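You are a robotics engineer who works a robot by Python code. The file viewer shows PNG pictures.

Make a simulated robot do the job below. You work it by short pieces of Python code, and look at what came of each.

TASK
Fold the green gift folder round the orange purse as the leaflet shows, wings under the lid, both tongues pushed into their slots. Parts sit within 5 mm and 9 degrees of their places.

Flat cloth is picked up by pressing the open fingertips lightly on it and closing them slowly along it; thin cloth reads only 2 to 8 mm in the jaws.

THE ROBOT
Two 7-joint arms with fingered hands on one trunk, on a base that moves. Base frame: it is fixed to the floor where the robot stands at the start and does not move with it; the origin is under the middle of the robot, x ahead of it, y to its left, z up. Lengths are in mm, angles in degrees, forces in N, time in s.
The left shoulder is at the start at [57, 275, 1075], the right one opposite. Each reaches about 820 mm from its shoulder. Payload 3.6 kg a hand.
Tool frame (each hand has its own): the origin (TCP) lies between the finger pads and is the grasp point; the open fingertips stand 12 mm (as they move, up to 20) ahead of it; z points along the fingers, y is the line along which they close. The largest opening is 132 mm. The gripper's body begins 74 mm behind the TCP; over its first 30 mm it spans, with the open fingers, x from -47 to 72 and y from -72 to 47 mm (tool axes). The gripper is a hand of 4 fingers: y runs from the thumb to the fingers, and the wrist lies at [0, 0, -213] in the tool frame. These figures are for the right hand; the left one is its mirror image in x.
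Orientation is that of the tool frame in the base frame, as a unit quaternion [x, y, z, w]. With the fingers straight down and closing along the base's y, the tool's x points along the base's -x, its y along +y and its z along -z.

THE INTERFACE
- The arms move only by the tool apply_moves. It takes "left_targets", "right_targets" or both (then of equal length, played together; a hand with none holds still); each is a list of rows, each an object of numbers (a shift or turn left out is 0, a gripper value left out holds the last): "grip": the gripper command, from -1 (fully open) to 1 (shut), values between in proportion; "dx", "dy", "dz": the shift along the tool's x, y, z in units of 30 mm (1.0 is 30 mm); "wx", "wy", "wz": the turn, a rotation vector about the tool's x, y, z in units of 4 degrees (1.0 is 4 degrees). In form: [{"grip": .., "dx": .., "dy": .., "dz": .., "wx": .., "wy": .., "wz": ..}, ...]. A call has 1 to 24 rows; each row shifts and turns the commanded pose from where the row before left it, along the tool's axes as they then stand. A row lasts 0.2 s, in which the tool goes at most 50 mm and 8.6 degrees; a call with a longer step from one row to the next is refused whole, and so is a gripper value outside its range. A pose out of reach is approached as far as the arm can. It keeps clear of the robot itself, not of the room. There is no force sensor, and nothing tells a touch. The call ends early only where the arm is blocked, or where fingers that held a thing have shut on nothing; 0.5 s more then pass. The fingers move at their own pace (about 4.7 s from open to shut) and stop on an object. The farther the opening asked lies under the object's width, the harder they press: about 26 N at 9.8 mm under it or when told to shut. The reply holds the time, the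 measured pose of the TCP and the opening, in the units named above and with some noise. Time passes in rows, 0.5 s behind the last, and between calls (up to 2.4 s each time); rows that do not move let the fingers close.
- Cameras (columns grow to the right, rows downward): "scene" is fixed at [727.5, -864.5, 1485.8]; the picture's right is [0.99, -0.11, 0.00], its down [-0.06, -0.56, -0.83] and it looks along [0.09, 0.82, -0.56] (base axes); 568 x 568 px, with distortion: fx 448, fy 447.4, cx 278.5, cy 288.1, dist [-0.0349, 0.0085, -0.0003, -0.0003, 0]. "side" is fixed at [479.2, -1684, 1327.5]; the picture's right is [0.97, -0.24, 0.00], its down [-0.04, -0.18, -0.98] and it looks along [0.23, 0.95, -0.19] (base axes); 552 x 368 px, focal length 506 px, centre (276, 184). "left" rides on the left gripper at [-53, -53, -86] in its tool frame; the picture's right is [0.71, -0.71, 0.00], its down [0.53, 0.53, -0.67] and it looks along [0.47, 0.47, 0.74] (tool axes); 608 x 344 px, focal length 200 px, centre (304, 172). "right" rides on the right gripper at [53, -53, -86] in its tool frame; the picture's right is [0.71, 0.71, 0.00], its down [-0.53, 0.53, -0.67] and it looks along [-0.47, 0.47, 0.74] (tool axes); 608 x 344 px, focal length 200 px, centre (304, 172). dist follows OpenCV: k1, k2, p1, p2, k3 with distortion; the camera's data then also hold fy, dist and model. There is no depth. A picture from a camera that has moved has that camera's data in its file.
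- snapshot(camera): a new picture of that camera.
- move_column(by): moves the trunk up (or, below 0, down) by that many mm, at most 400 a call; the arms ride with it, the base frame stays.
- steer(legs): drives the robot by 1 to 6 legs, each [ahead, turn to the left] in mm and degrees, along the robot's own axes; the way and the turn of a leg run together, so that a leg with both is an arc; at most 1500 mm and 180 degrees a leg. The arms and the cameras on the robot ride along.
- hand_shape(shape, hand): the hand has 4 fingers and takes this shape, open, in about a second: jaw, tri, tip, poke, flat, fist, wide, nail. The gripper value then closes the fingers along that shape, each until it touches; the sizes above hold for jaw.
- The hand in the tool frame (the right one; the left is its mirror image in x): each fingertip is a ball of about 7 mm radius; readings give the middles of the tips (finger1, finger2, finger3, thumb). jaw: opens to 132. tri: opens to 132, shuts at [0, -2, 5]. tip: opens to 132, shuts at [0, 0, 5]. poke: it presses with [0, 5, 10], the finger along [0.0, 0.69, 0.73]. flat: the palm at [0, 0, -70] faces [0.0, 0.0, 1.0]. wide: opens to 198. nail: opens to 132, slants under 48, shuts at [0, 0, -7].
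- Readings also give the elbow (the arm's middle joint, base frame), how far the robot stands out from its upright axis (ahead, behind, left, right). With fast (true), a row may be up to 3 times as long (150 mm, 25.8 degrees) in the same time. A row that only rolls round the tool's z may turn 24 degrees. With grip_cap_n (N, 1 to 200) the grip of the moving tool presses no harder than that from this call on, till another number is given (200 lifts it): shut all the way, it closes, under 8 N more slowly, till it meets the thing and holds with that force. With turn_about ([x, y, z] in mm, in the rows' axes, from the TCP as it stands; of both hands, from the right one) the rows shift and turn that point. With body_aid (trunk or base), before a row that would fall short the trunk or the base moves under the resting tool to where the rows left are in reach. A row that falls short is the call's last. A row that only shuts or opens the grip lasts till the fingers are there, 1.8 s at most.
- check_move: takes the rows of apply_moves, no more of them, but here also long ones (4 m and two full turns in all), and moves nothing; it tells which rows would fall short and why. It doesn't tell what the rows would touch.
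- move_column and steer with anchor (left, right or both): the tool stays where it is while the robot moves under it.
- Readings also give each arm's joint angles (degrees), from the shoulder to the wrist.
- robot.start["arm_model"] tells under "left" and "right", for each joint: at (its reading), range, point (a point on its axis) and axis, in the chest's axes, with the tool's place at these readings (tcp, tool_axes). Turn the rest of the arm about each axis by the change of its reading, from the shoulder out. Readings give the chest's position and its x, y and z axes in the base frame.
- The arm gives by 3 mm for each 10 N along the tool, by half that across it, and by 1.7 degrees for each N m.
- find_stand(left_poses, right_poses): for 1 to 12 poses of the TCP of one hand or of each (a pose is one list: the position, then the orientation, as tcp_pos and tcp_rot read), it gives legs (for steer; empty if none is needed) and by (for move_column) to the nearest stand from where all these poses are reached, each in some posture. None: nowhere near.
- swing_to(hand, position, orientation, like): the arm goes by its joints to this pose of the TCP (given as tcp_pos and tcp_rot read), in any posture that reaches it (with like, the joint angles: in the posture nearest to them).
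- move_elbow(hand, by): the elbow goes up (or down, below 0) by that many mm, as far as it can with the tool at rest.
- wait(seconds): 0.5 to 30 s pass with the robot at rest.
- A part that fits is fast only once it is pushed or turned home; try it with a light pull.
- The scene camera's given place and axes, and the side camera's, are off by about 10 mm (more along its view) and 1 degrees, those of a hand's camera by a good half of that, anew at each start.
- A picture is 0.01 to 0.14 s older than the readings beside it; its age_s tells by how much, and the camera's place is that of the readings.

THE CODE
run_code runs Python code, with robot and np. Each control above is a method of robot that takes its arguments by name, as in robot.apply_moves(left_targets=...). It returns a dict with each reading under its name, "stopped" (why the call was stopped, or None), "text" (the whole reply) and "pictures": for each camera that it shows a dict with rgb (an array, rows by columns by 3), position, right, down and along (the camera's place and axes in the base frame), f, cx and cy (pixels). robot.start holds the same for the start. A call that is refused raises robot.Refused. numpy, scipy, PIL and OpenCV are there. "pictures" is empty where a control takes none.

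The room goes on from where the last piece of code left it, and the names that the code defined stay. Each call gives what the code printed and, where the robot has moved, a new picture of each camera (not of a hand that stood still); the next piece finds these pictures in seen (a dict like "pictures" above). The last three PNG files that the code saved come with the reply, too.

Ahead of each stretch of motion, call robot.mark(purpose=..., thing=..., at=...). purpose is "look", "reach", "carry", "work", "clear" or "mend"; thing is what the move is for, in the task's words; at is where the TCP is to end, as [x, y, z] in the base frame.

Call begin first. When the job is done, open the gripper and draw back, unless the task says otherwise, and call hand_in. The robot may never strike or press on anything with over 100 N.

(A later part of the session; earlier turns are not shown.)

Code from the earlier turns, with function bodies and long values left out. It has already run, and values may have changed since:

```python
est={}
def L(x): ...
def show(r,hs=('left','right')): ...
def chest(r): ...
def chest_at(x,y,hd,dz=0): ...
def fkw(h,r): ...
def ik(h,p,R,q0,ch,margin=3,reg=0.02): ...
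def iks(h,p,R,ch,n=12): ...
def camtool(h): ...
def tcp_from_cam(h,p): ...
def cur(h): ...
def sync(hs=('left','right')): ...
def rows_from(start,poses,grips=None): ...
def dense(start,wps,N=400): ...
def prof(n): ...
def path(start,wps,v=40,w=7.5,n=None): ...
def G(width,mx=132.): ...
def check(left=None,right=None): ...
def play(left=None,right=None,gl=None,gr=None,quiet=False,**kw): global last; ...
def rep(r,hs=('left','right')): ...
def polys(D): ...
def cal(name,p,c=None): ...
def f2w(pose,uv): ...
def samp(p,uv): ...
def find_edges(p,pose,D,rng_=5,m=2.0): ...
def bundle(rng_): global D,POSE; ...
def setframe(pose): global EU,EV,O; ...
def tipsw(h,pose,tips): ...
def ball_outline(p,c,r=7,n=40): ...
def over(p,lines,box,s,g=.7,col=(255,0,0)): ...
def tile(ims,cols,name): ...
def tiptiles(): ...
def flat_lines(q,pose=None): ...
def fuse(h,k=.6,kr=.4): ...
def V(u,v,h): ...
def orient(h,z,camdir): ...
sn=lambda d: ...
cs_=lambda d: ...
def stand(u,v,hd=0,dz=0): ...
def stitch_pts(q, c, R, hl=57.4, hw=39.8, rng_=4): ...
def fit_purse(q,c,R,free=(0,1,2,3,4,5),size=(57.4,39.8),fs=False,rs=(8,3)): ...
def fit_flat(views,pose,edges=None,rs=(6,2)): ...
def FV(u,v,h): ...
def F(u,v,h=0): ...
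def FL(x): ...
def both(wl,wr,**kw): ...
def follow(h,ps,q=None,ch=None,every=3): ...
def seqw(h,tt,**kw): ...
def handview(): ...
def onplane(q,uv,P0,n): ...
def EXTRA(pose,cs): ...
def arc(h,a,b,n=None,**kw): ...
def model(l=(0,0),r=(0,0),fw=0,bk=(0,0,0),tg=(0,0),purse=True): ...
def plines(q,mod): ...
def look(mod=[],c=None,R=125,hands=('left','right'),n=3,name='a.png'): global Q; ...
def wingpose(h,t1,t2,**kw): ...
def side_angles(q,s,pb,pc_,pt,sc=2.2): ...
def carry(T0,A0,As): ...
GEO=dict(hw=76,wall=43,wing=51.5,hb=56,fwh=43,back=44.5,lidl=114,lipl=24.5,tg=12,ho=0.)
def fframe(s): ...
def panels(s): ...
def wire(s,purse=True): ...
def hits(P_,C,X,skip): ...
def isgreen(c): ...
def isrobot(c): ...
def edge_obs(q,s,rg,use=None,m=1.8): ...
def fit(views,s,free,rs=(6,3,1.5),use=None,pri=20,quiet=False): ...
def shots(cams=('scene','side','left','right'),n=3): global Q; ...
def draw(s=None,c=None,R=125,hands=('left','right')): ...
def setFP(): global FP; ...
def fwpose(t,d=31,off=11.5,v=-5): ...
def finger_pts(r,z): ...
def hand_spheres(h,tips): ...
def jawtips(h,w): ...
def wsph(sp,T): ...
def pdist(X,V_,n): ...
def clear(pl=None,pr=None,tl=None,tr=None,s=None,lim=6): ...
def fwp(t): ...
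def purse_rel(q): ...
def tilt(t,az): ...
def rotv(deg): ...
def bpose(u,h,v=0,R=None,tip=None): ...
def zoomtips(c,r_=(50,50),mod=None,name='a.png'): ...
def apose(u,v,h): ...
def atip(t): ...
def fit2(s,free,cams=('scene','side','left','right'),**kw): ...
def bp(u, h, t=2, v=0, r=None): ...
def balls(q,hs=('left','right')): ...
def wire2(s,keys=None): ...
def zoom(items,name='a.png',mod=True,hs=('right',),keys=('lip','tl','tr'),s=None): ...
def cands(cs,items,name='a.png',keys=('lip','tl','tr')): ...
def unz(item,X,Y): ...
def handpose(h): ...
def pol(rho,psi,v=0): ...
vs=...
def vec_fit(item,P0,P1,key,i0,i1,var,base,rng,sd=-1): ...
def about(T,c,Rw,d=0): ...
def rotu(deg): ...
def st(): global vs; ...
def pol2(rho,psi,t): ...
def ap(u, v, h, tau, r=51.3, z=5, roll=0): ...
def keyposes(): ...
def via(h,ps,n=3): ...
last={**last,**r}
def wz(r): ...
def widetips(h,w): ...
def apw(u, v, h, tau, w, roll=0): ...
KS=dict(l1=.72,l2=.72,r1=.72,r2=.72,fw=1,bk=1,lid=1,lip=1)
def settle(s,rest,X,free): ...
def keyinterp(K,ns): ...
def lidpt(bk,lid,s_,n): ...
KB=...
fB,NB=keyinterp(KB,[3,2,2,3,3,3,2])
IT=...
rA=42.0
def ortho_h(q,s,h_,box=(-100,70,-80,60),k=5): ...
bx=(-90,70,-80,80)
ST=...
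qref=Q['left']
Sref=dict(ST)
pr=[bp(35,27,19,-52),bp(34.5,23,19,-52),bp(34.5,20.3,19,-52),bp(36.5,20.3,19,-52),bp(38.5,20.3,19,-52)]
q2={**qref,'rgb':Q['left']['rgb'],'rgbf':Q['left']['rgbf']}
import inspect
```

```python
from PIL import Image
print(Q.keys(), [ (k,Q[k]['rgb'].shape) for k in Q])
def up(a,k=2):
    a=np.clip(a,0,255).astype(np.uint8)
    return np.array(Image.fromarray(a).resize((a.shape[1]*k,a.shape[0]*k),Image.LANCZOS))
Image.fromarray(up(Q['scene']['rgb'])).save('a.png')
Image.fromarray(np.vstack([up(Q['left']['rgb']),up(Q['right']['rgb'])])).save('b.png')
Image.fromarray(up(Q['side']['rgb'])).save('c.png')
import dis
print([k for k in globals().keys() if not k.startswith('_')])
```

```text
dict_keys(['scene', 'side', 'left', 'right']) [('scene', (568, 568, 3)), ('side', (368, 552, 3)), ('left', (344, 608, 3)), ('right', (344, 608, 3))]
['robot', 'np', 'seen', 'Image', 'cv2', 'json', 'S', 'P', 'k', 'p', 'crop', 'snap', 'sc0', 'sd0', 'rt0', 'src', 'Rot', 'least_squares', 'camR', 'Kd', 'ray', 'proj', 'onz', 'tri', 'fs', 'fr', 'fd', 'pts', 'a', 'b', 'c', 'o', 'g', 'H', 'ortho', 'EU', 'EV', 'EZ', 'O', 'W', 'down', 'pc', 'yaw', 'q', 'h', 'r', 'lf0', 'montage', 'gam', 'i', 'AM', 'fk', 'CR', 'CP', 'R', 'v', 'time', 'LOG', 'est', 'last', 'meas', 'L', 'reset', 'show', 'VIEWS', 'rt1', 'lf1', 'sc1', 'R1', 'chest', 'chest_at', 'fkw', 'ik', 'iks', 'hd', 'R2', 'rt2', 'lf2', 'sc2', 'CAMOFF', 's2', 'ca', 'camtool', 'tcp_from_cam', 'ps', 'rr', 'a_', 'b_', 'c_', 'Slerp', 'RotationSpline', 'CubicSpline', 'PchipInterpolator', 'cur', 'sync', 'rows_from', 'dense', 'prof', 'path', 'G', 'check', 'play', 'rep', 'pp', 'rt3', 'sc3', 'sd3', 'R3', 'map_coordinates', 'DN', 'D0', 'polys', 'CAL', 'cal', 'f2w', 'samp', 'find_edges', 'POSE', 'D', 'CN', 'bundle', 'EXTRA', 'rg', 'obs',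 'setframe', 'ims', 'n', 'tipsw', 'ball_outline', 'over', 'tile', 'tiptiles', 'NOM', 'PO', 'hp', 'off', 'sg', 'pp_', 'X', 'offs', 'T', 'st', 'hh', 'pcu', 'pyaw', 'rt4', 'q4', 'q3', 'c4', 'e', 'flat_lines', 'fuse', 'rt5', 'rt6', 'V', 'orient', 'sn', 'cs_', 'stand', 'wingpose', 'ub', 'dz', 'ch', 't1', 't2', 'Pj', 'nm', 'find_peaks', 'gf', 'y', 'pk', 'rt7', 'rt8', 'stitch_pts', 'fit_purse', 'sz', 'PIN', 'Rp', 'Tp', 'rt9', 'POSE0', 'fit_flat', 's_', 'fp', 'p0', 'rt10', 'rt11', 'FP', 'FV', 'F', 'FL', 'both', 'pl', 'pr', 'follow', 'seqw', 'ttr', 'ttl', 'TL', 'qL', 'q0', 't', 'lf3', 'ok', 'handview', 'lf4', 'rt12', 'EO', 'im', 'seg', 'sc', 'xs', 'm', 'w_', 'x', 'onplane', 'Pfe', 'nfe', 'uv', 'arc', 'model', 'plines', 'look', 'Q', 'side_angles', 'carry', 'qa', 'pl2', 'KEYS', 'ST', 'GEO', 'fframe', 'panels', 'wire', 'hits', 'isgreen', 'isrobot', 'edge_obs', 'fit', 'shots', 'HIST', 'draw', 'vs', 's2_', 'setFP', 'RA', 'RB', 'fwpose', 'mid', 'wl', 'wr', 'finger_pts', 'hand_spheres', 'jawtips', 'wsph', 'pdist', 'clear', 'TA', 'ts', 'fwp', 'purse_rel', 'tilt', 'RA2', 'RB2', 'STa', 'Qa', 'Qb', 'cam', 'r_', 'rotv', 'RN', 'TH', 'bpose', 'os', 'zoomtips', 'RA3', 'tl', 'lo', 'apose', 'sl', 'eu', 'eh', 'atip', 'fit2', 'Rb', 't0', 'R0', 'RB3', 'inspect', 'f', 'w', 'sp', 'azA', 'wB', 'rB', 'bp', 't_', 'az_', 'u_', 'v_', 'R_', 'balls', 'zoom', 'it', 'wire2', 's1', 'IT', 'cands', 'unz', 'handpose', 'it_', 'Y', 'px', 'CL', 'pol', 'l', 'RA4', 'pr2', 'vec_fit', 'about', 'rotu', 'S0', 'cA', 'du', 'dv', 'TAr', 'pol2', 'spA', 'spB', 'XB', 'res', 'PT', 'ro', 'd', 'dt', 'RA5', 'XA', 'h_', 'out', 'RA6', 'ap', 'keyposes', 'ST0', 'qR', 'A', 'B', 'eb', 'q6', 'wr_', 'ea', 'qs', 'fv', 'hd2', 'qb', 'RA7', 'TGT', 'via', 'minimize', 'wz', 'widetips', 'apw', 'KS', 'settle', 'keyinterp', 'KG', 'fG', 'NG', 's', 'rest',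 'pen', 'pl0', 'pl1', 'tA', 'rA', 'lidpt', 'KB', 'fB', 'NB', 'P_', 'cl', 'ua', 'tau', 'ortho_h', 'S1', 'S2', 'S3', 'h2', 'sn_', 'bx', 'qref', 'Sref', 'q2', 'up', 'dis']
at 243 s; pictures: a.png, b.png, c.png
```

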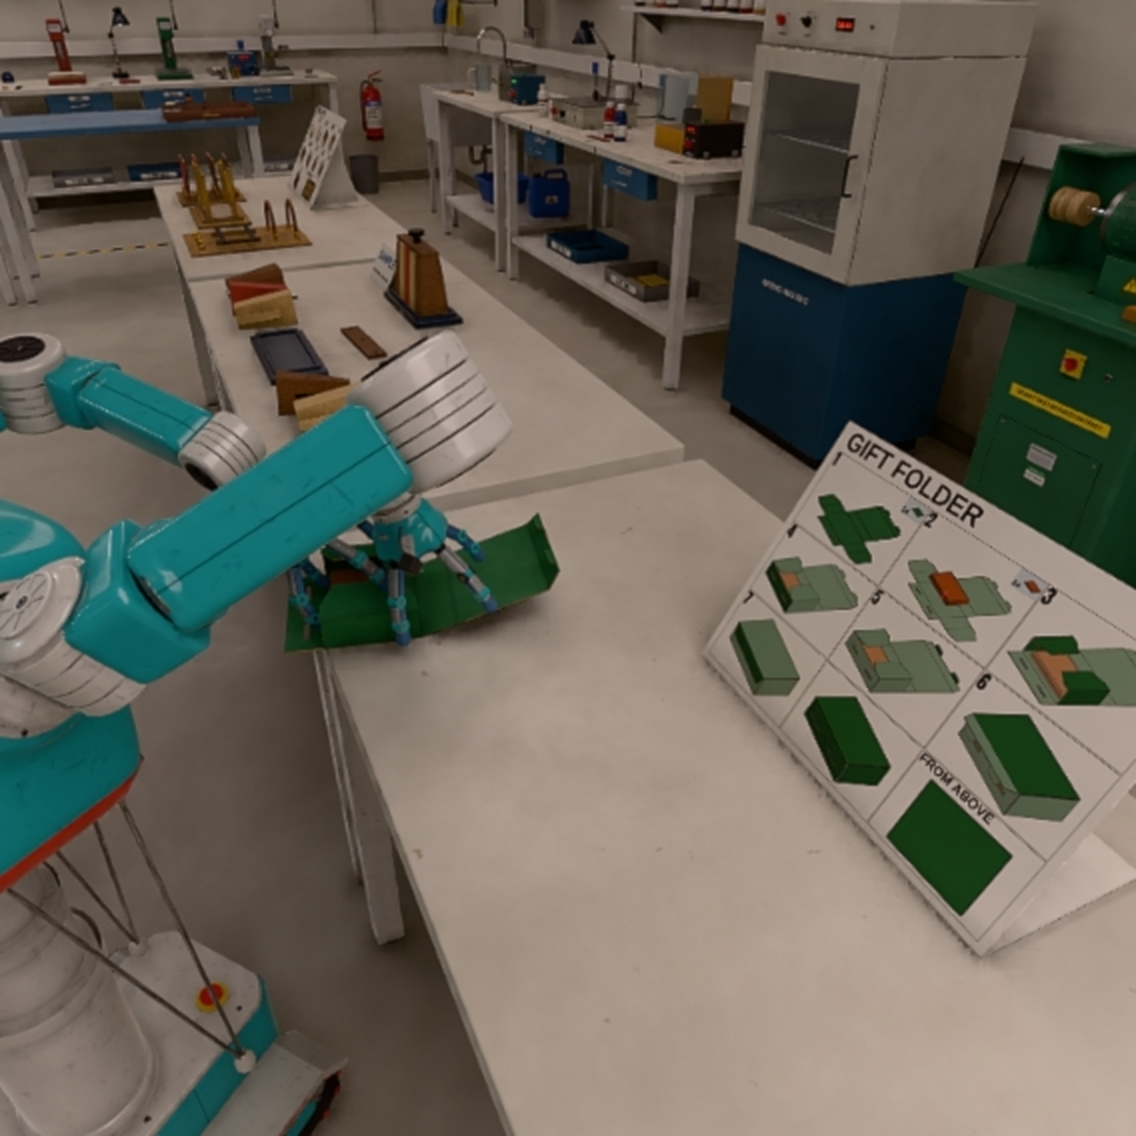

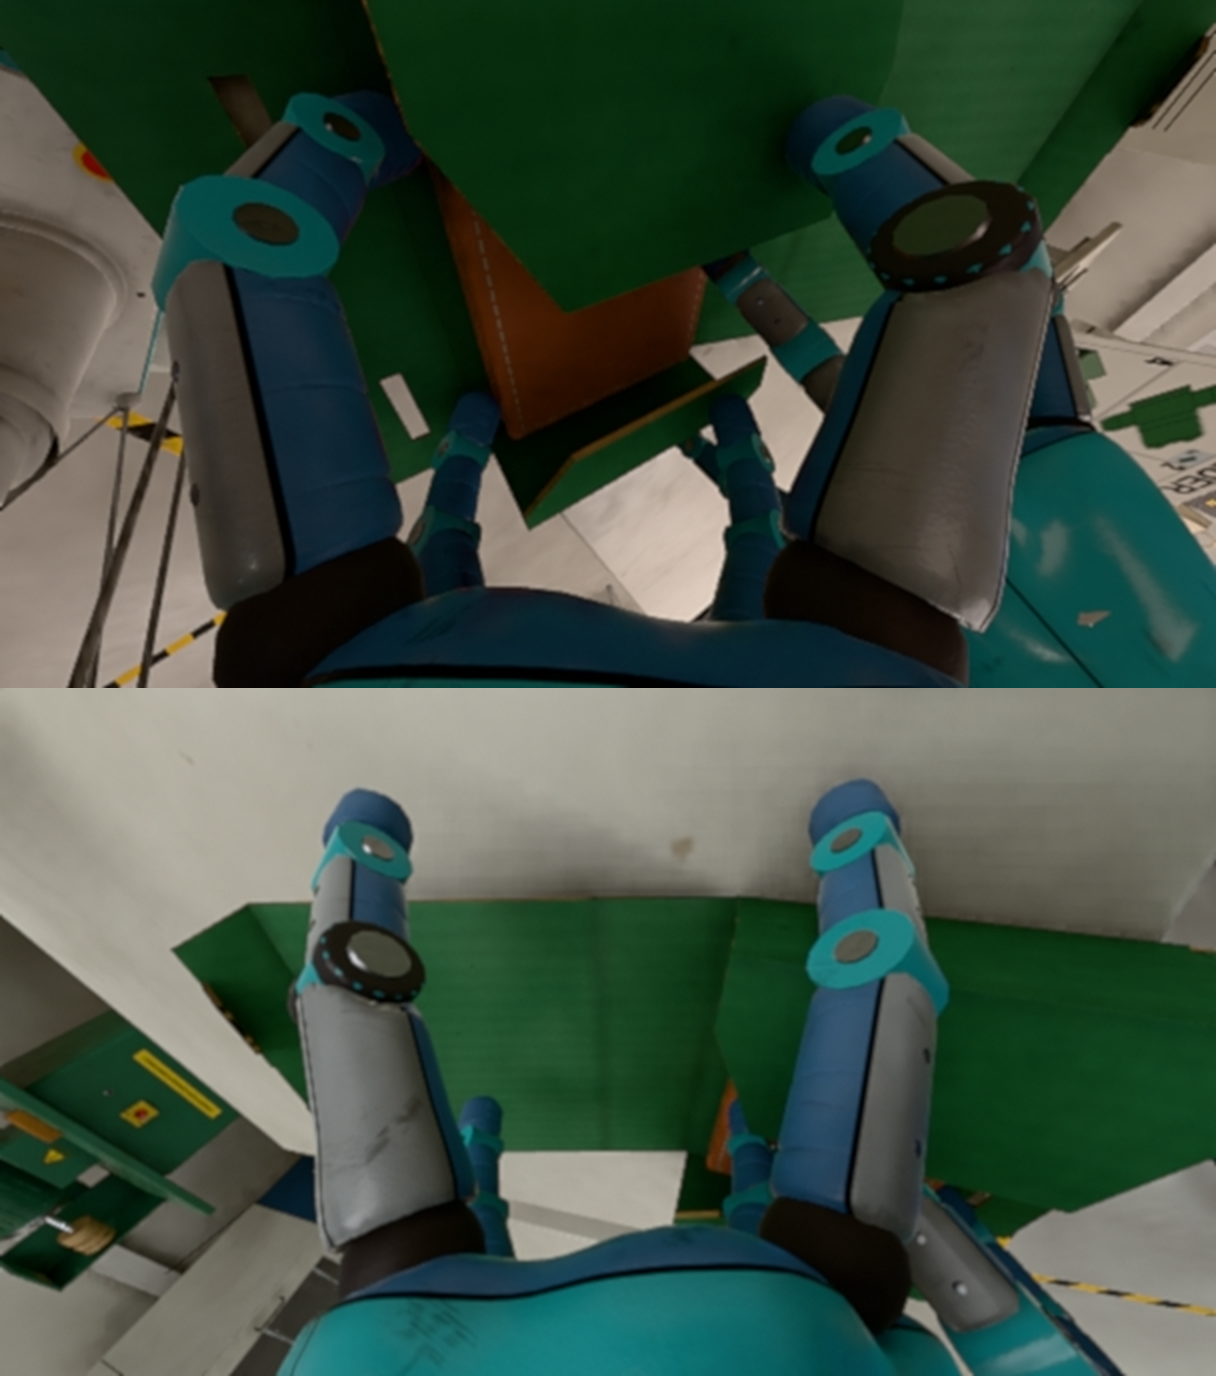

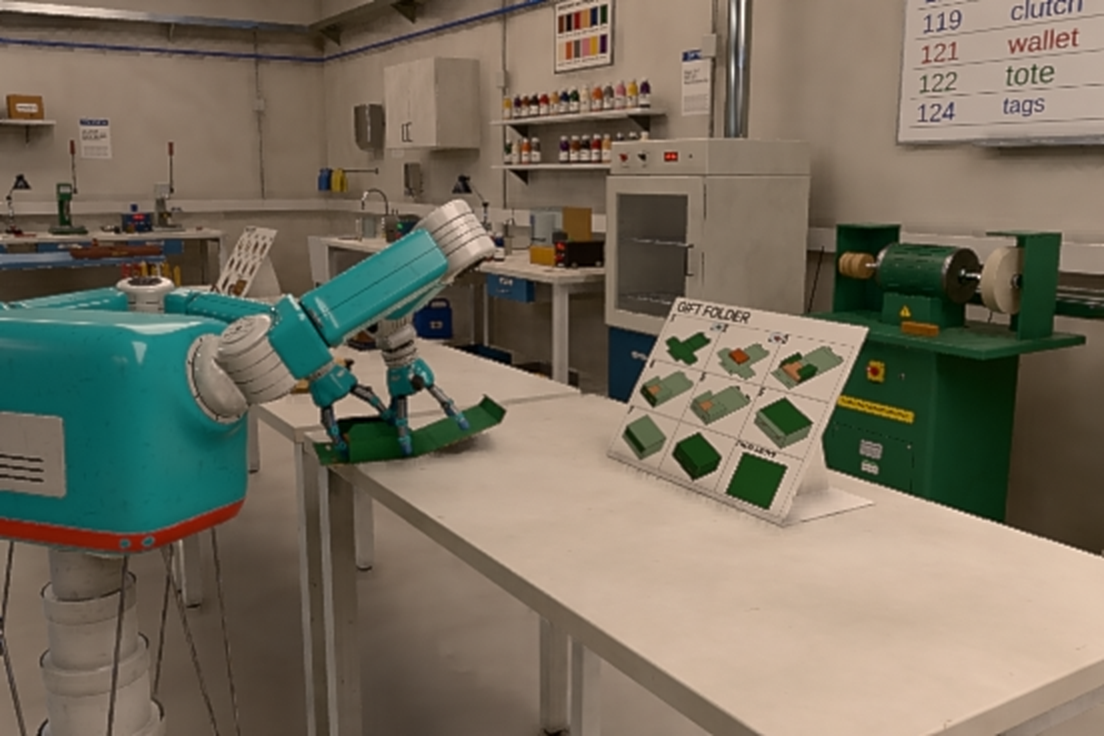

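```python
print(bp(38.5,20.3,19,-52)[0], est['right'][0])
print(ap(15,0,49.3,32.5,rA,5.5)[0], est['left'][0], FL(est['left'][0]), FL(ap(15,0,49.3,32.5,rA,5.5)[0]))
print(IT)
print(panels(ST).keys())
```

```text
[689.33   9.47 893.68] [689.33   9.47 893.68]
[576.18  51.03 883.32] [579.24  52.75 883.32] [-20.16   1.42  31.37] [-23.38   0.    31.37]
[('right', array([810.09, 123.86, 863.95]), 28), ('right', array([819.47,  19.28, 863.95]), 55), ('scene', array([813.36,  53.87, 866.95]), 18), ('side', array([813.36,  53.87, 866.95]), 14)]
dict_keys(['base', 'l1', 'l2', 'r1', 'r2', 'fw', 'bk', 'lid', 'lip', 'tl', 'tr'])
at 243 s; pictures: none, as the robot has not moved
```

```python
T=bp(42,20.3,19,-52)
robot.mark(purpose='work',thing='orange purse',at=T[0].tolist())
play(right=path(est['right'],[T],n=3))
st()
q2={**qref,'rgb':Q['left']['rgb'],'rgbf':Q['left']['rgbf']}; tile([ortho_h(qref,Sref,17.5,bx),ortho_h(q2,Sref,17.5,bx)],2,'a.png')
print(bx,last['left_opening'] if 'left_opening' in last else last.keys())
```

```text
t 244.3 chest [177.3, -173.6, 1052.1] ["right joints allow a turn about the tool's z of: [190.0, -150.0]"]
  right uvh [ 39.02 -64.98  43.22] err [-2.74  0.73  1.49] rot err [0.43 0.15 0.19] w 131.6 q [123.5, 72.6, -122.9, 120.4, 90.6, -67.4, -18.2] 
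    tips [[72.8, 0.3, 4.7], [0.4, 73.4, 5.3], [-73.6, 0.2, 5.1], [0.3, -73.0, 5.7]]
B [[38.8, -103.2, 21.8], [38.2, -0.3, 21.8], [136.7, 0.4, 55.4], [136.7, -103.6, 54.0]]
A [[-55.7, 45.3, 9.7], [-56.3, -44.3, 10.3], [19.2, -44.0, 57.7], [19.8, 44.8, 56.6]]
(-90, 70, -80, 80) dict_keys(['stopped', 'text', 't', 'left_tcp_pos', 'left_tcp_rot', 'left_gripper_width', 'left_shape', 'left_fingertips', 'left_joint angles', 'left_elbow', 'right_tcp_pos', 'right_tcp_rot', 'right_gripper_width', 'right_shape', 'right_fingertips', 'right_joint angles', 'right_elbow', 'trunk travel left (down, up)', 'robot x, y, heading', 'stands out', 'chest position', 'chest axes', 'pictures', 'arm_model', "right joints allow a turn about the tool's z of", "left joints allow a turn about the tool's z of"])
at 244 s; pictures: scene, right, side, a.png
```

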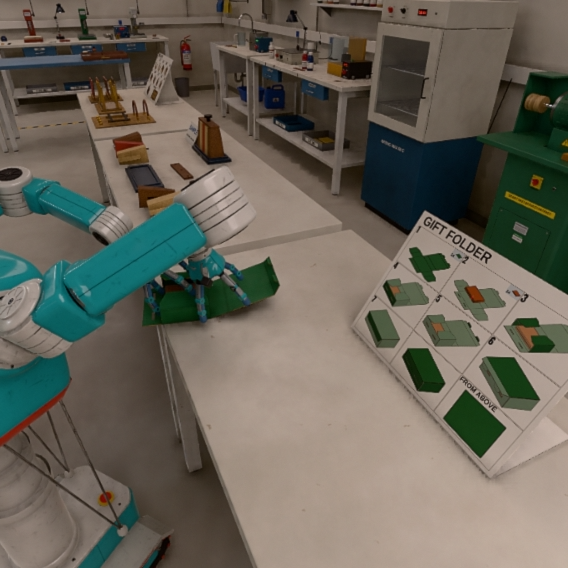

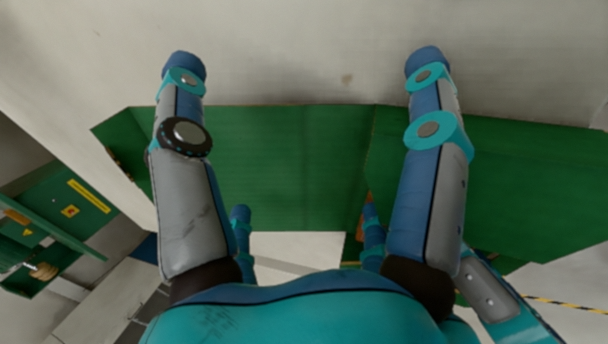

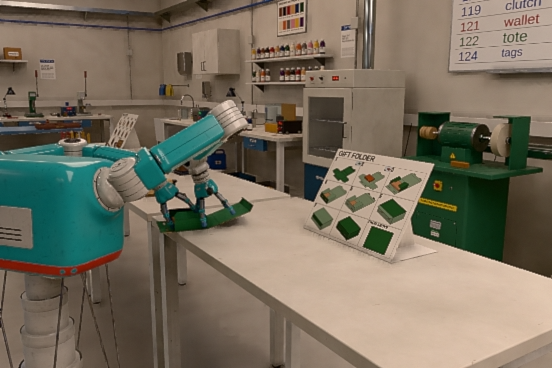

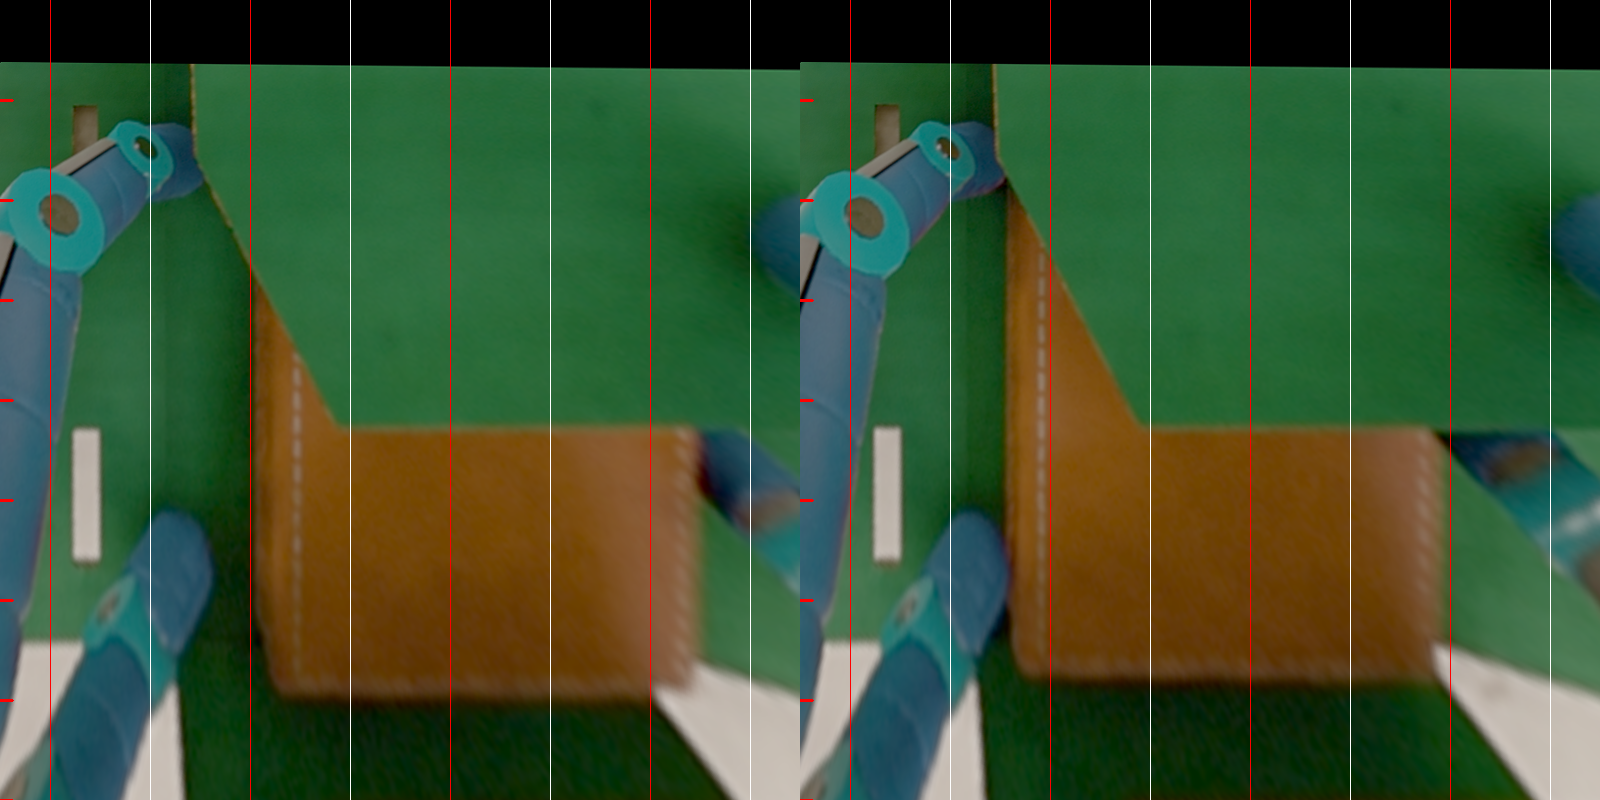

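```python
print(np.array(KB)); print(NB, KS)
s_=fit(vs,ST,['u','v','yaw','bk','lid','lip']); print(s_)
```

```text
[[238.3    6.8    1.  ]
 [234.03  29.1   -5.  ]
 [224.49  51.47 -13.  ]
 [202.5   83.64 -18.  ]
 [154.67 120.24 -18.  ]
 [ 91.9  135.07 -15.  ]
 [ 30.69 124.8  -12.  ]
 [  7.86 115.1  -12.  ]]
18 {'l1': 0.72, 'l2': 0.72, 'r1': 0.72, 'r2': 0.72, 'fw': 1, 'bk': 1, 'lid': 1, 'lip': 1}
u=-34.9(0.2) v=5.6(0.2) yaw=-12.9(0.0) bk=16.7(0.3) lid=2.5(0.4) lip=31.1(1.3) [93, 61, 73, 113] mad 0.33
{'u': -34.9250341125562, 'v': 5.564998324684512, 'yaw': -12.912235697118607, 'l1': 87.49256757933007, 'l2': 80.66113036041406, 'r1': 85.39369983050557, 'r2': 79.12320804387458, 'fw': -0.4916036746518503, 'bk': 16.650550928589634, 'lid': 2.5326352496907156, 'lip': 31.066896354994412, 'tl': 98, 'tr': 98, 'pitch': 0, 'z': 0, 'roll': 0}
at 244 s; pictures: none, as the robot has not moved
```

```python
ST.update(u=-33.8,v=5.1,bk=16.9,lid=1.8,lip=32.5); setFP()
# keys: bk,lid,s,n,t
KL=[[17,2,124,5,-17],[25,8,124,3.5,-19],[45,11,124,3,-18],[70,12,123.5,3,-15],[91,14,123,3.5,-12],[92,26,122.5,4,-10]]
fL,NL=keyinterp(KL,[2,3,3,3,2])
def Lpose(x): return bp(*lidpt(*x[:4]),x[4])
arcL=[Lpose(fL(i)) for i in range(NL+1)]; sL=[{**ST,'bk':fL(i)[0],'lid':fL(i)[1],'lip':34} for i in range(NL+1)]
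for i in range(NL+1): print(i,fL(i).round(1),np.round(lidpt(*fL(i)[:4]),1))
clear(pr=arcL,s=sL,lim=3)
pr=path(est['right'],[bp(42.5,38,19,-52),bp(70,64,16,-50),bp(150,92,6,-25),bp(212,100,-4,-3),bp(243,80,-11,0),bp(238,50,-15,0),bp(224,43.5,-16.5,0)],v=38)
print(len(pr)); clear(pr=pr,lim=5); check(right=pr+arcL)
```

```text
0 [ 17.   2. 124.   5. -17.] [217.4  48.7]
1 [ 20.5   5.6 124.    4.1 -18.4] [210.9  66.4]
2 [ 25.    8.  124.    3.5 -19. ] [202.2  83.4]
3 [ 30.7   9.4 124.    3.2 -18.9] [191.2 100.1]
4 [ 37.6  10.3 124.    3.1 -18.5] [176.6 117.2]
5 [ 45.  11. 124.   3. -18.] [159.3 132.6]
6 [ 53.1  11.4 123.9   3.  -17.2] [138.8 146.1]
7 [ 61.8  11.7 123.7   3.  -16.1] [115.2 156.9]
8 [ 70.   12.  123.5   3.  -15. ] [ 91.4 163.7]
9 [ 78.6  12.4 123.3   3.1 -14. ] [ 65.6 167. ]
10 [ 86.9  13.  123.2   3.3 -13. ] [ 40.6 166.4]
11 [ 91.   14.  123.    3.5 -12. ] [ 26.8 164.2]
12 [ 91.7  18.3 122.8   3.7 -11. ] [ 16.2 161.1]
13 [ 92.   26.  122.5   4.  -10. ] [  0.5 154.5]
0 l[20]-base:-6 l[83]-l2:-7 l[62]-r2:-8 l[20]-fw:-5 l[20]-table:-4 r[41]-lid:2 r[12]-lip:-2 r[33]-tl:-2 r[12]-tr:-3
1 l[20]-base:-6 l[83]-l2:-7 l[62]-r2:-8 l[20]-fw:-5 l[20]-table:-4 r[41]-lid:2 r[13]-lip:-1 r[34]-tl:-0 r[13]-tr:-1
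2 l[20]-base:-6 l[83]-l2:-7 l[62]-r2:-8 l[20]-fw:-5 l[20]-table:-4 r[41]-lid:2 r[41]-lip:-0 r[34]-tl:1 r[13]-tr:0
3 l[20]-base:-6 l[83]-l2:-7 l[62]-r2:-8 l[20]-fw:-5 l[20]-table:-4 r[41]-lid:2 r[41]-lip:-0 r[34]-tl:3 r[13]-tr:2
4 l[20]-base:-6 l[83]-l2:-7 l[62]-r2:-8 l[20]-fw:-5 l[20]-table:-4 r[41]-lid:2 r[41]-lip:-0
5 l[20]-base:-6 l[83]-l2:-7 l[62]-r2:-8 l[20]-fw:-5 l[20]-table:-4 r[41]-lid:2 r[41]-lip:-0
6 l[20]-base:-6 l[83]-l2:-7 l[62]-r2:-8 l[20]-fw:-5 l[20]-table:-4 r[41]-lid:2 r[41]-lip:-0
7 l[20]-base:-6 l[83]-l2:-7 l[62]-r2:-8 l[20]-fw:-5 l[20]-table:-4 r[41]-lid:2 r[41]-lip:-0
8 l[20]-base:-6 l[83]-l2:-7 l[62]-r2:-8 l[20]-fw:-5 l[20]-table:-4 r[41]-lid:2 r[41]-lip:-0
9 l[20]-base:-6 l[83]-l2:-7 l[62]-r2:-8 l[20]-fw:-5 l[20]-table:-4 r[41]-lid:2 r[41]-lip:-0
10 l[20]-base:-6 l[83]-l2:-7 l[62]-r2:-8 l[20]-fw:-5 l[20]-table:-4 r[41]-lid:2 r[41]-lip:-0
11 l[20]-base:-6 l[83]-l2:-7 l[62]-r2:-8 l[20]-fw:-5 l[20]-table:-4 r[41]-lid:2 r[41]-lip:-0
12 l[20]-base:-6 l[83]-l2:-7 l[62]-r2:-8 l[20]-fw:-5 l[20]-table:-4 r[41]-lid:2 r[41]-lip:0
13 l[20]-base:-6 l[83]-l2:-7 l[62]-r2:-8 l[20]-fw:-5 l[20]-table:-4 r[41]-lid:2 r[41]-lip:0
12
0 l[20]-base:-6 l[83]-l2:-7 l[62]-r2:-8 l[20]-fw:-5 l[20]-table:-4
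1 l[20]-base:-6 l[83]-l2:-7 l[62]-r2:-8 l[20]-fw:-5 l[20]-table:-4
2 l[20]-base:-6 l[83]-l2:-7 l[62]-r2:-8 l[20]-fw:-5 l[20]-table:-4
3 l[20]-base:-6 l[83]-l2:-7 l[62]-r2:-8 l[20]-fw:-5 l[20]-table:-4
4 l[20]-base:-6 l[83]-l2:-7 l[62]-r2:-8 l[20]-fw:-5 l[20]-table:-4
5 l[20]-base:-6 l[83]-l2:-7 l[62]-r2:-8 l[20]-fw:-5 l[20]-table:-4
6 l[20]-base:-6 l[83]-l2:-7 l[62]-r2:-8 l[20]-fw:-5 l[20]-table:-4
7 l[20]-base:-6 l[83]-l2:-7 l[62]-r2:-8 l[20]-fw:-5 l[20]-table:-4
8 l[20]-base:-6 l[83]-l2:-7 l[62]-r2:-8 l[20]-fw:-5 l[20]-table:-4
9 l[20]-base:-6 l[83]-l2:-7 l[62]-r2:-8 l[20]-fw:-5 l[20]-table:-4
10 l[20]-base:-6 l[83]-l2:-7 l[62]-r2:-8 l[20]-fw:-5 l[20]-table:-4
11 l[20]-base:-6 l[83]-l2:-7 l[62]-r2:-8 l[20]-fw:-5 l[20]-table:-4 r[12]-lip:4 r[33]-tl:5 r[12]-tr:4
right hand would fall short: row 8, 9, 10, 11, 12, 13, 14 (row 8: the arm is stretched; short by 21.0 mm and 3.0 degrees; another posture of the arm reaches the last pose; with body_aid the robot looks for a place from which the rows are in reach)
right fingertips at the last pose, as now bent (base frame): [[602.0, 2.0, 1007.0], [592.0, 104.0, 1007.0], [694.0, 114.0, 989.0], [703.0, 11.0, 989.0]]
at 244 s; pictures: scene, side
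```

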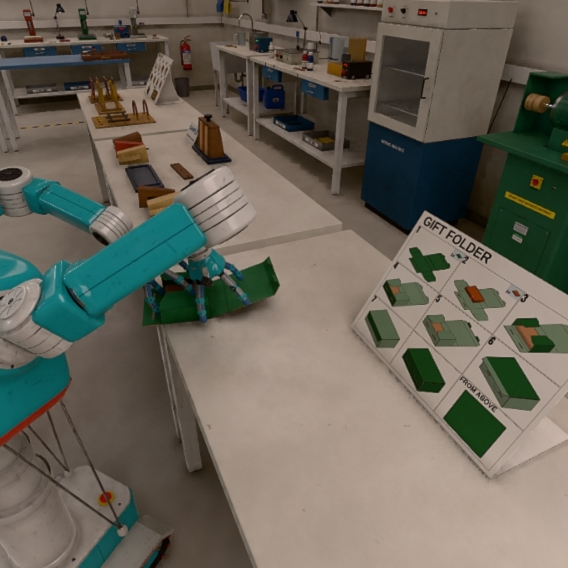

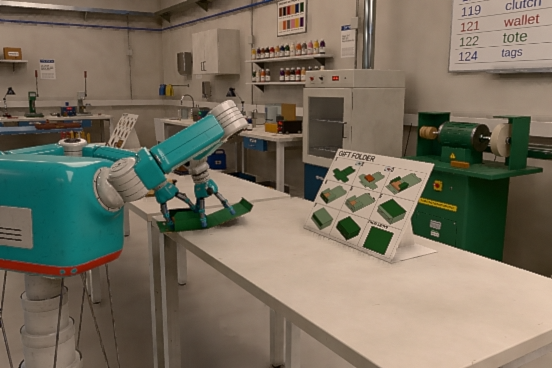

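```python
from scipy.optimize import brentq
spB=hand_spheres('right',jawtips('right',131.6))
def dmin(pose,s,keys,sp=None):
    x=wsph(spB if sp is None else sp,pose); P_=panels(s); return min((pdist(x[:,:3],P_[k][0],P_[k][1])-x[:,3]-1).min() for k in keys)
def touch(bk,lid,s_,t,lip=34):
    return brentq(lambda n:dmin(bp(*lidpt(bk,lid,s_,n),t),{**ST,'bk':bk,'lid':lid,'lip':lip},('lid','lip','tl','tr')),0,45)
KL=[[17,2,126,0,-3],[25,8,124,0,-12],[45,11,124,0,-17],[70,12,123.5,0,-15],[91,14,123,0,-12],[92,26,122.5,0,-10]]
for k in KL: k[3]=touch(k[0],k[1],k[2],k[4])
fL,NL=keyinterp(KL,[3,3,3,3,2])
arcL=[Lpose(fL(i)) for i in range(NL+1)]; sL=[{**ST,'bk':fL(i)[0],'lid':fL(i)[1],'lip':34} for i in range(NL+1)]
for i in range(NL+1): print(i,fL(i).round(1),np.round(lidpt(*fL(i)[:4]),1),round(dmin(arcL[i],sL[i],('lid','lip','tl','tr')),1))
pr=path(est['right'],[bp(42.5,38,19,-52),bp(70,64,16,-50),bp(150,92,8,-25),bp(208,95,2,-3),bp(238,76,-1,0),bp(238,55,-2,0),bp(232,44,-3,0)],v=38)
import io,contextlib
def clr(skip=('l[',),**kw):
    f=io.StringIO()
    with contextlib.redirect_stdout(f): clear(**kw)
    for l in f.getvalue().split('\n'):
        w=[x for x in l.replace(', ',',').split() if not x.startswith(skip)]
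        if len(w)>1: print(' '.join(w))
print(len(pr)); clr(pr=pr,lim=6); check(right=pr+arcL)
```

```text
0 [ 17.    2.  126.   14.4  -3. ] [222.4  40.4] -0.0
1 [ 18.5   4.4 125.   10.1  -6.5] [217.3  53.5] -0.3
2 [ 21.4   6.4 124.3   6.6  -9.5] [210.5  68.3] -0.8
3 [ 25.    8.  124.    4.7 -12. ] [202.9  82.4] -0.0
4 [ 30.2   9.3 124.    3.8 -14.2] [192.6  98.3] 0.5
5 [ 37.4  10.3 124.    3.2 -16.2] [177.3 116.5] 0.1
6 [ 45.  11. 124.   3. -17.] [159.3 132.6] 0.0
7 [ 53.1  11.4 123.9   3.  -16.7] [138.8 146.1] 0.0
8 [ 61.8  11.7 123.7   3.  -15.9] [115.1 156.9] 0.0
9 [ 70.   12.  123.5   3.  -15. ] [ 91.3 163.7] 0.0
10 [ 78.6  12.4 123.3   3.  -14.1] [ 65.5 167. ] 0.0
11 [ 86.9  13.  123.2   3.  -13. ] [ 40.3 166.3] 0.0
12 [ 91.  14. 123.   3. -12.] [ 26.3 164.1] -0.0
13 [ 91.7  18.3 122.8   3.1 -11. ] [ 15.6 160.9] -0.0
14 [ 92.   26.  122.5   3.2 -10. ] [ -0.2 154.1] -0.0
11
every row is in reach
right fingertips at the last pose, as now bent (base frame): [[601.0, 1.0, 1007.0], [592.0, 104.0, 1007.0], [693.0, 114.0, 989.0], [703.0, 11.0, 989.0]]
at 244 s; pictures: scene, side
```

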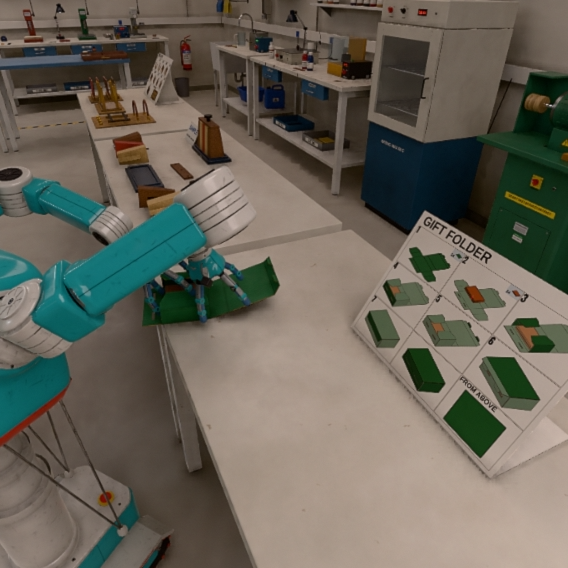

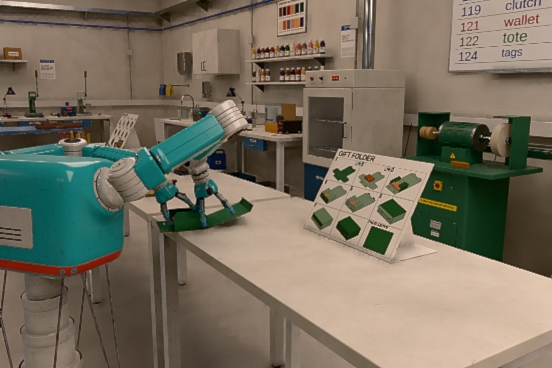

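```python
robot.mark(purpose='reach',thing='lid of the gift folder',at=pr[-1][0].tolist())
play(right=pr)
robot.mark(purpose='work',thing='lid of the gift folder',at=arcL[-1][0].tolist())
play(right=arcL[:7])
st()
s_=fit(vs,{**ST,'bk':45,'lid':11,'lip':35},['u','v','yaw','bk','lid','lip']); draw(s_,R=150,c=F(40,0,60))
```

```text
t 246.9 chest [177.7, -173.3, 1052.3] ["right joints allow a turn about the tool's z of: [260.0, -80.0]"]
  right uvh [240.6  -56.91  46.99] err [-1.89  1.5   0.68] rot err [ 0.23 -0.12 -0.04] w 131.6 q [98.0, 54.0, -107.7, 36.5, 123.9, -85.7, -85.6] 
    tips [[72.8, 0.3, 4.7], [-0.1, 72.5, 5.1], [-73.6, 0.2, 5.1], [0.1, -72.3, 5.9]]
t 248.9 chest [177.6, -173.7, 1053.7] ["right joints allow a turn about the tool's z of: [260.0, -90.0]"]
  right uvh [169.74 -42.51 123.91] err [-0.94 -0.61  1.53] rot err [ 0.44 -0.02 -0.19] w 131.5 q [106.1, 58.0, -108.4, 43.5, 135.0, -98.4, -80.1] 
    tips [[71.1, -0.3, 5.0], [0.3, 71.9, 6.3], [-73.6, 0.2, 5.1], [0.1, -72.3, 5.9]]
B [[159.5, -51.2, 133.5], [158.5, 49.9, 133.3], [257.3, 51.4, 104.2], [255.9, -52.0, 102.9]]
A [[-53.1, 44.0, 9.6], [-53.8, -45.6, 10.3], [21.9, -45.6, 57.4], [22.5, 43.5, 57.3]]
u=-33.7(0.3) v=4.2(0.4) yaw=-12.8(0.1) bk=44.9(0.4) lid=12.2(0.5) lip=34.7(1.3) [86, 66, 76, 20] mad 0.24
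at 249 s; pictures: scene, right, side, a.png, b.png
```

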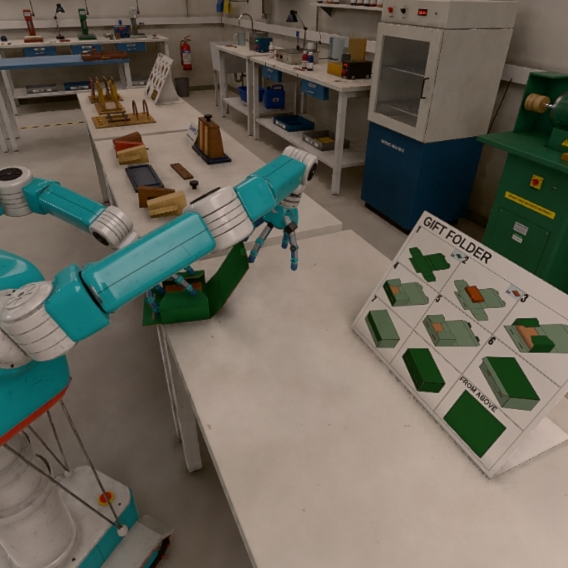

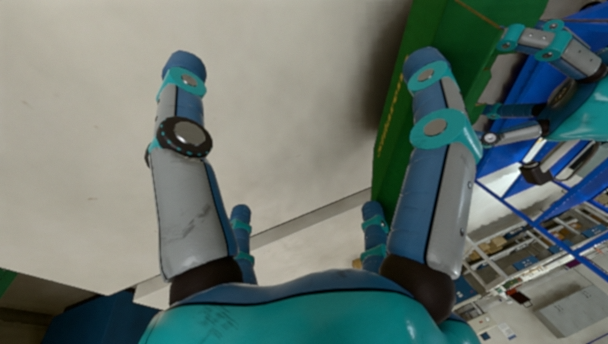

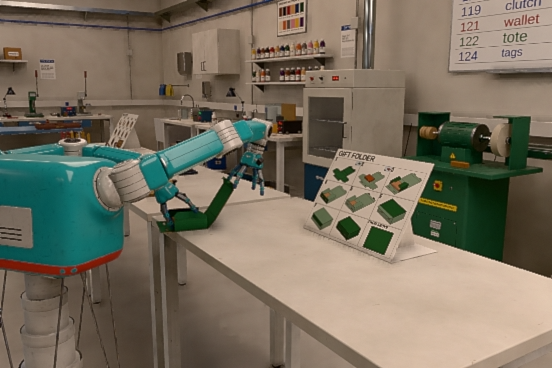

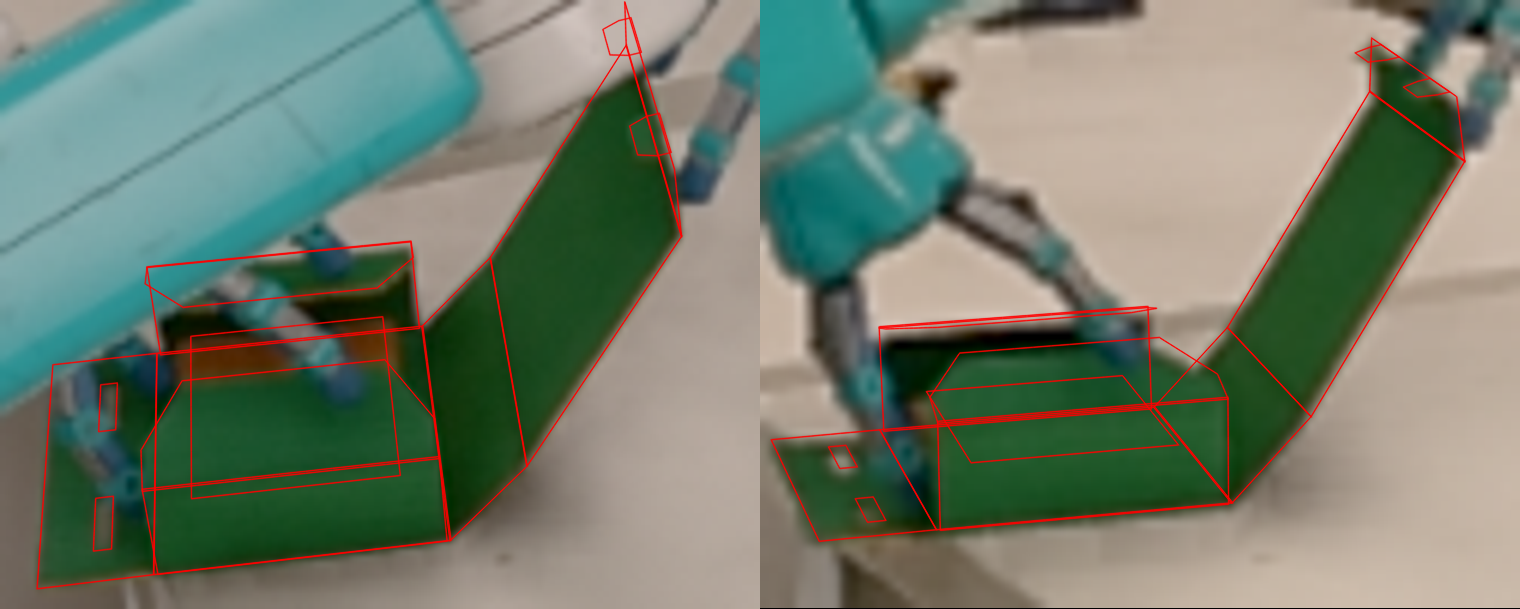

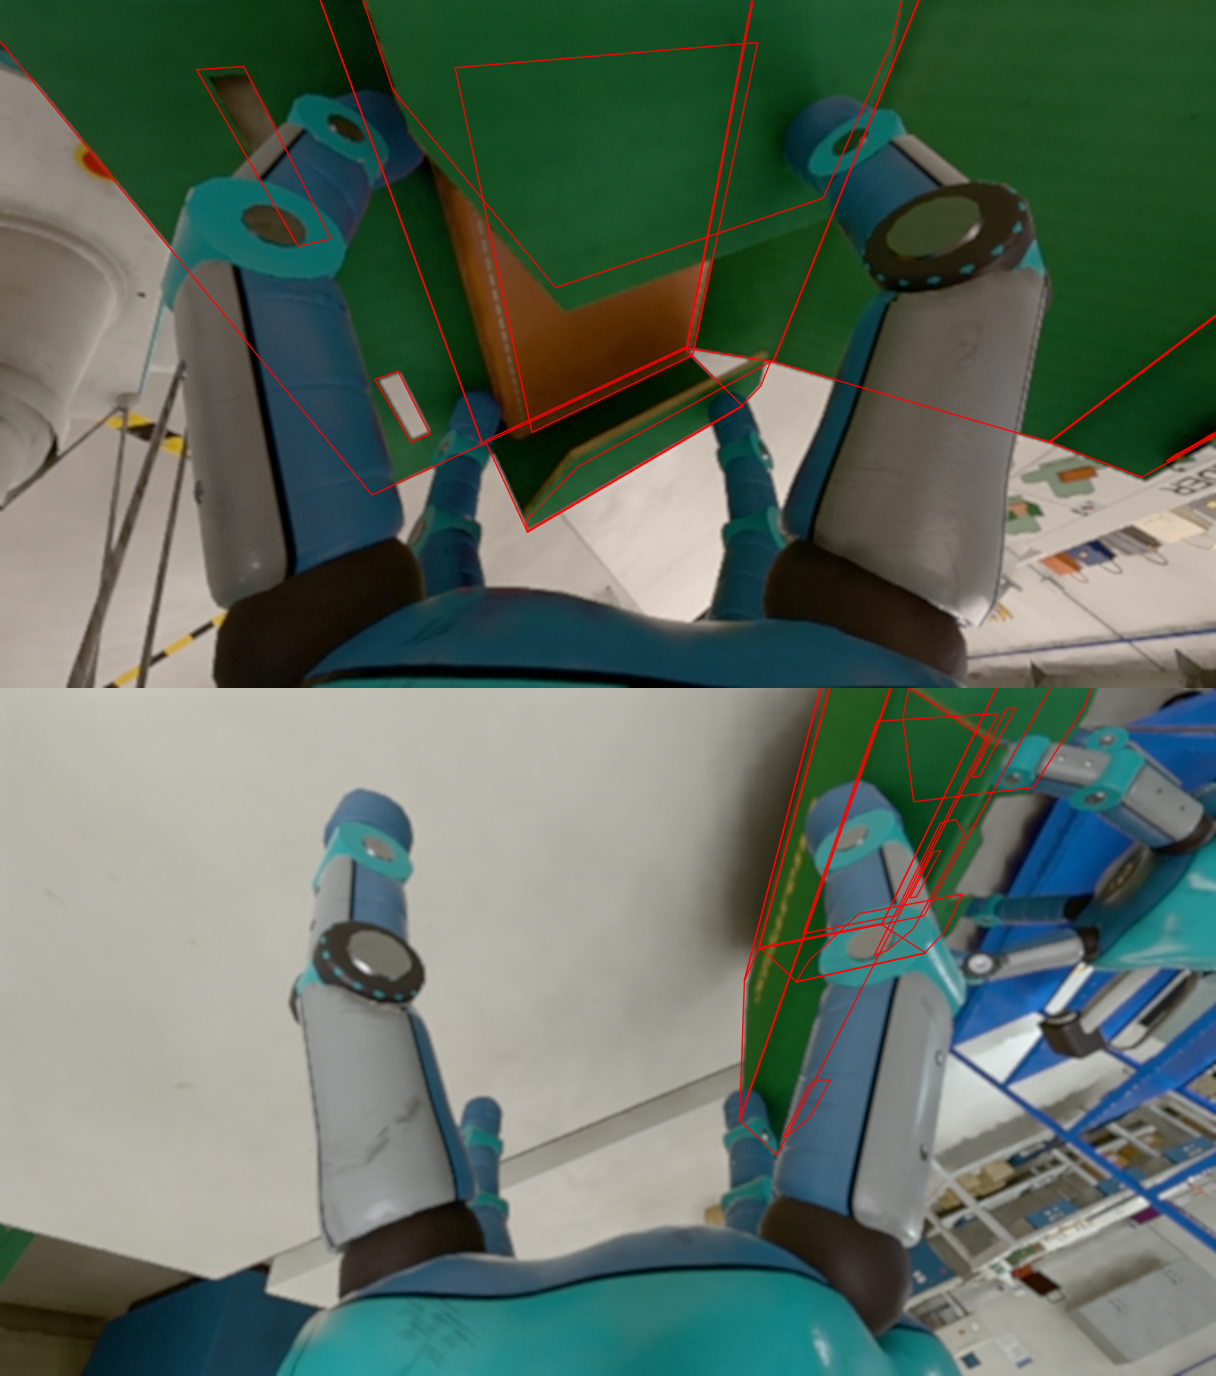

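```python
clr(pr=arcL[7:],s=sL[7:],lim=1,skip=('l[20]','l[83]','l[62]','r[41]','r[20]'))
play(right=arcL[7:13])
st()
s_=fit(vs,{**ST,'bk':89,'lid':17,'lip':35},['u','v','yaw','bk','lid','lip','l1','l2','r1','r2']); draw(s_,R=150,c=F(0,0,70))
```

```text
t 250.5 chest [177.2, -173.4, 1052.4] ["right joints allow a turn about the tool's z of: [240.0, -130.0]"]
  right uvh [ 40.77 -11.53 158.02] err [-0.98  0.74 -0.29] rot err [ 0.14 -0.18 -0.22] w 131.9 q [121.2, 69.7, -108.7, 86.8, 132.2, -85.7, -50.6] 
    tips [[73.1, 0.0, 4.6], [0.0, 72.7, 6.0], [-73.6, 0.2, 5.1], [0.1, -72.3, 5.9]]
B [[24.7, -51.0, 164.0], [25.1, 52.1, 162.9], [126.4, 52.5, 142.5], [125.0, -50.8, 141.6]]
A [[-53.2, 44.0, 9.7], [-53.9, -45.6, 10.3], [21.7, -46.0, 57.1], [22.4, 43.5, 57.3]]
u=-33.1(0.4) v=5.8(0.3) yaw=-12.9(0.1) bk=90.0(0.4) lid=15.7(0.7) lip=36.6(1.8) l1=55.9(2.7) l2=484.6(4.6) r1=83.5(0.8) r2=241.4(9.7) [64, 67, 30, 59] mad 0.19
at 251 s; pictures: scene, right, side, a.png, b.png
```

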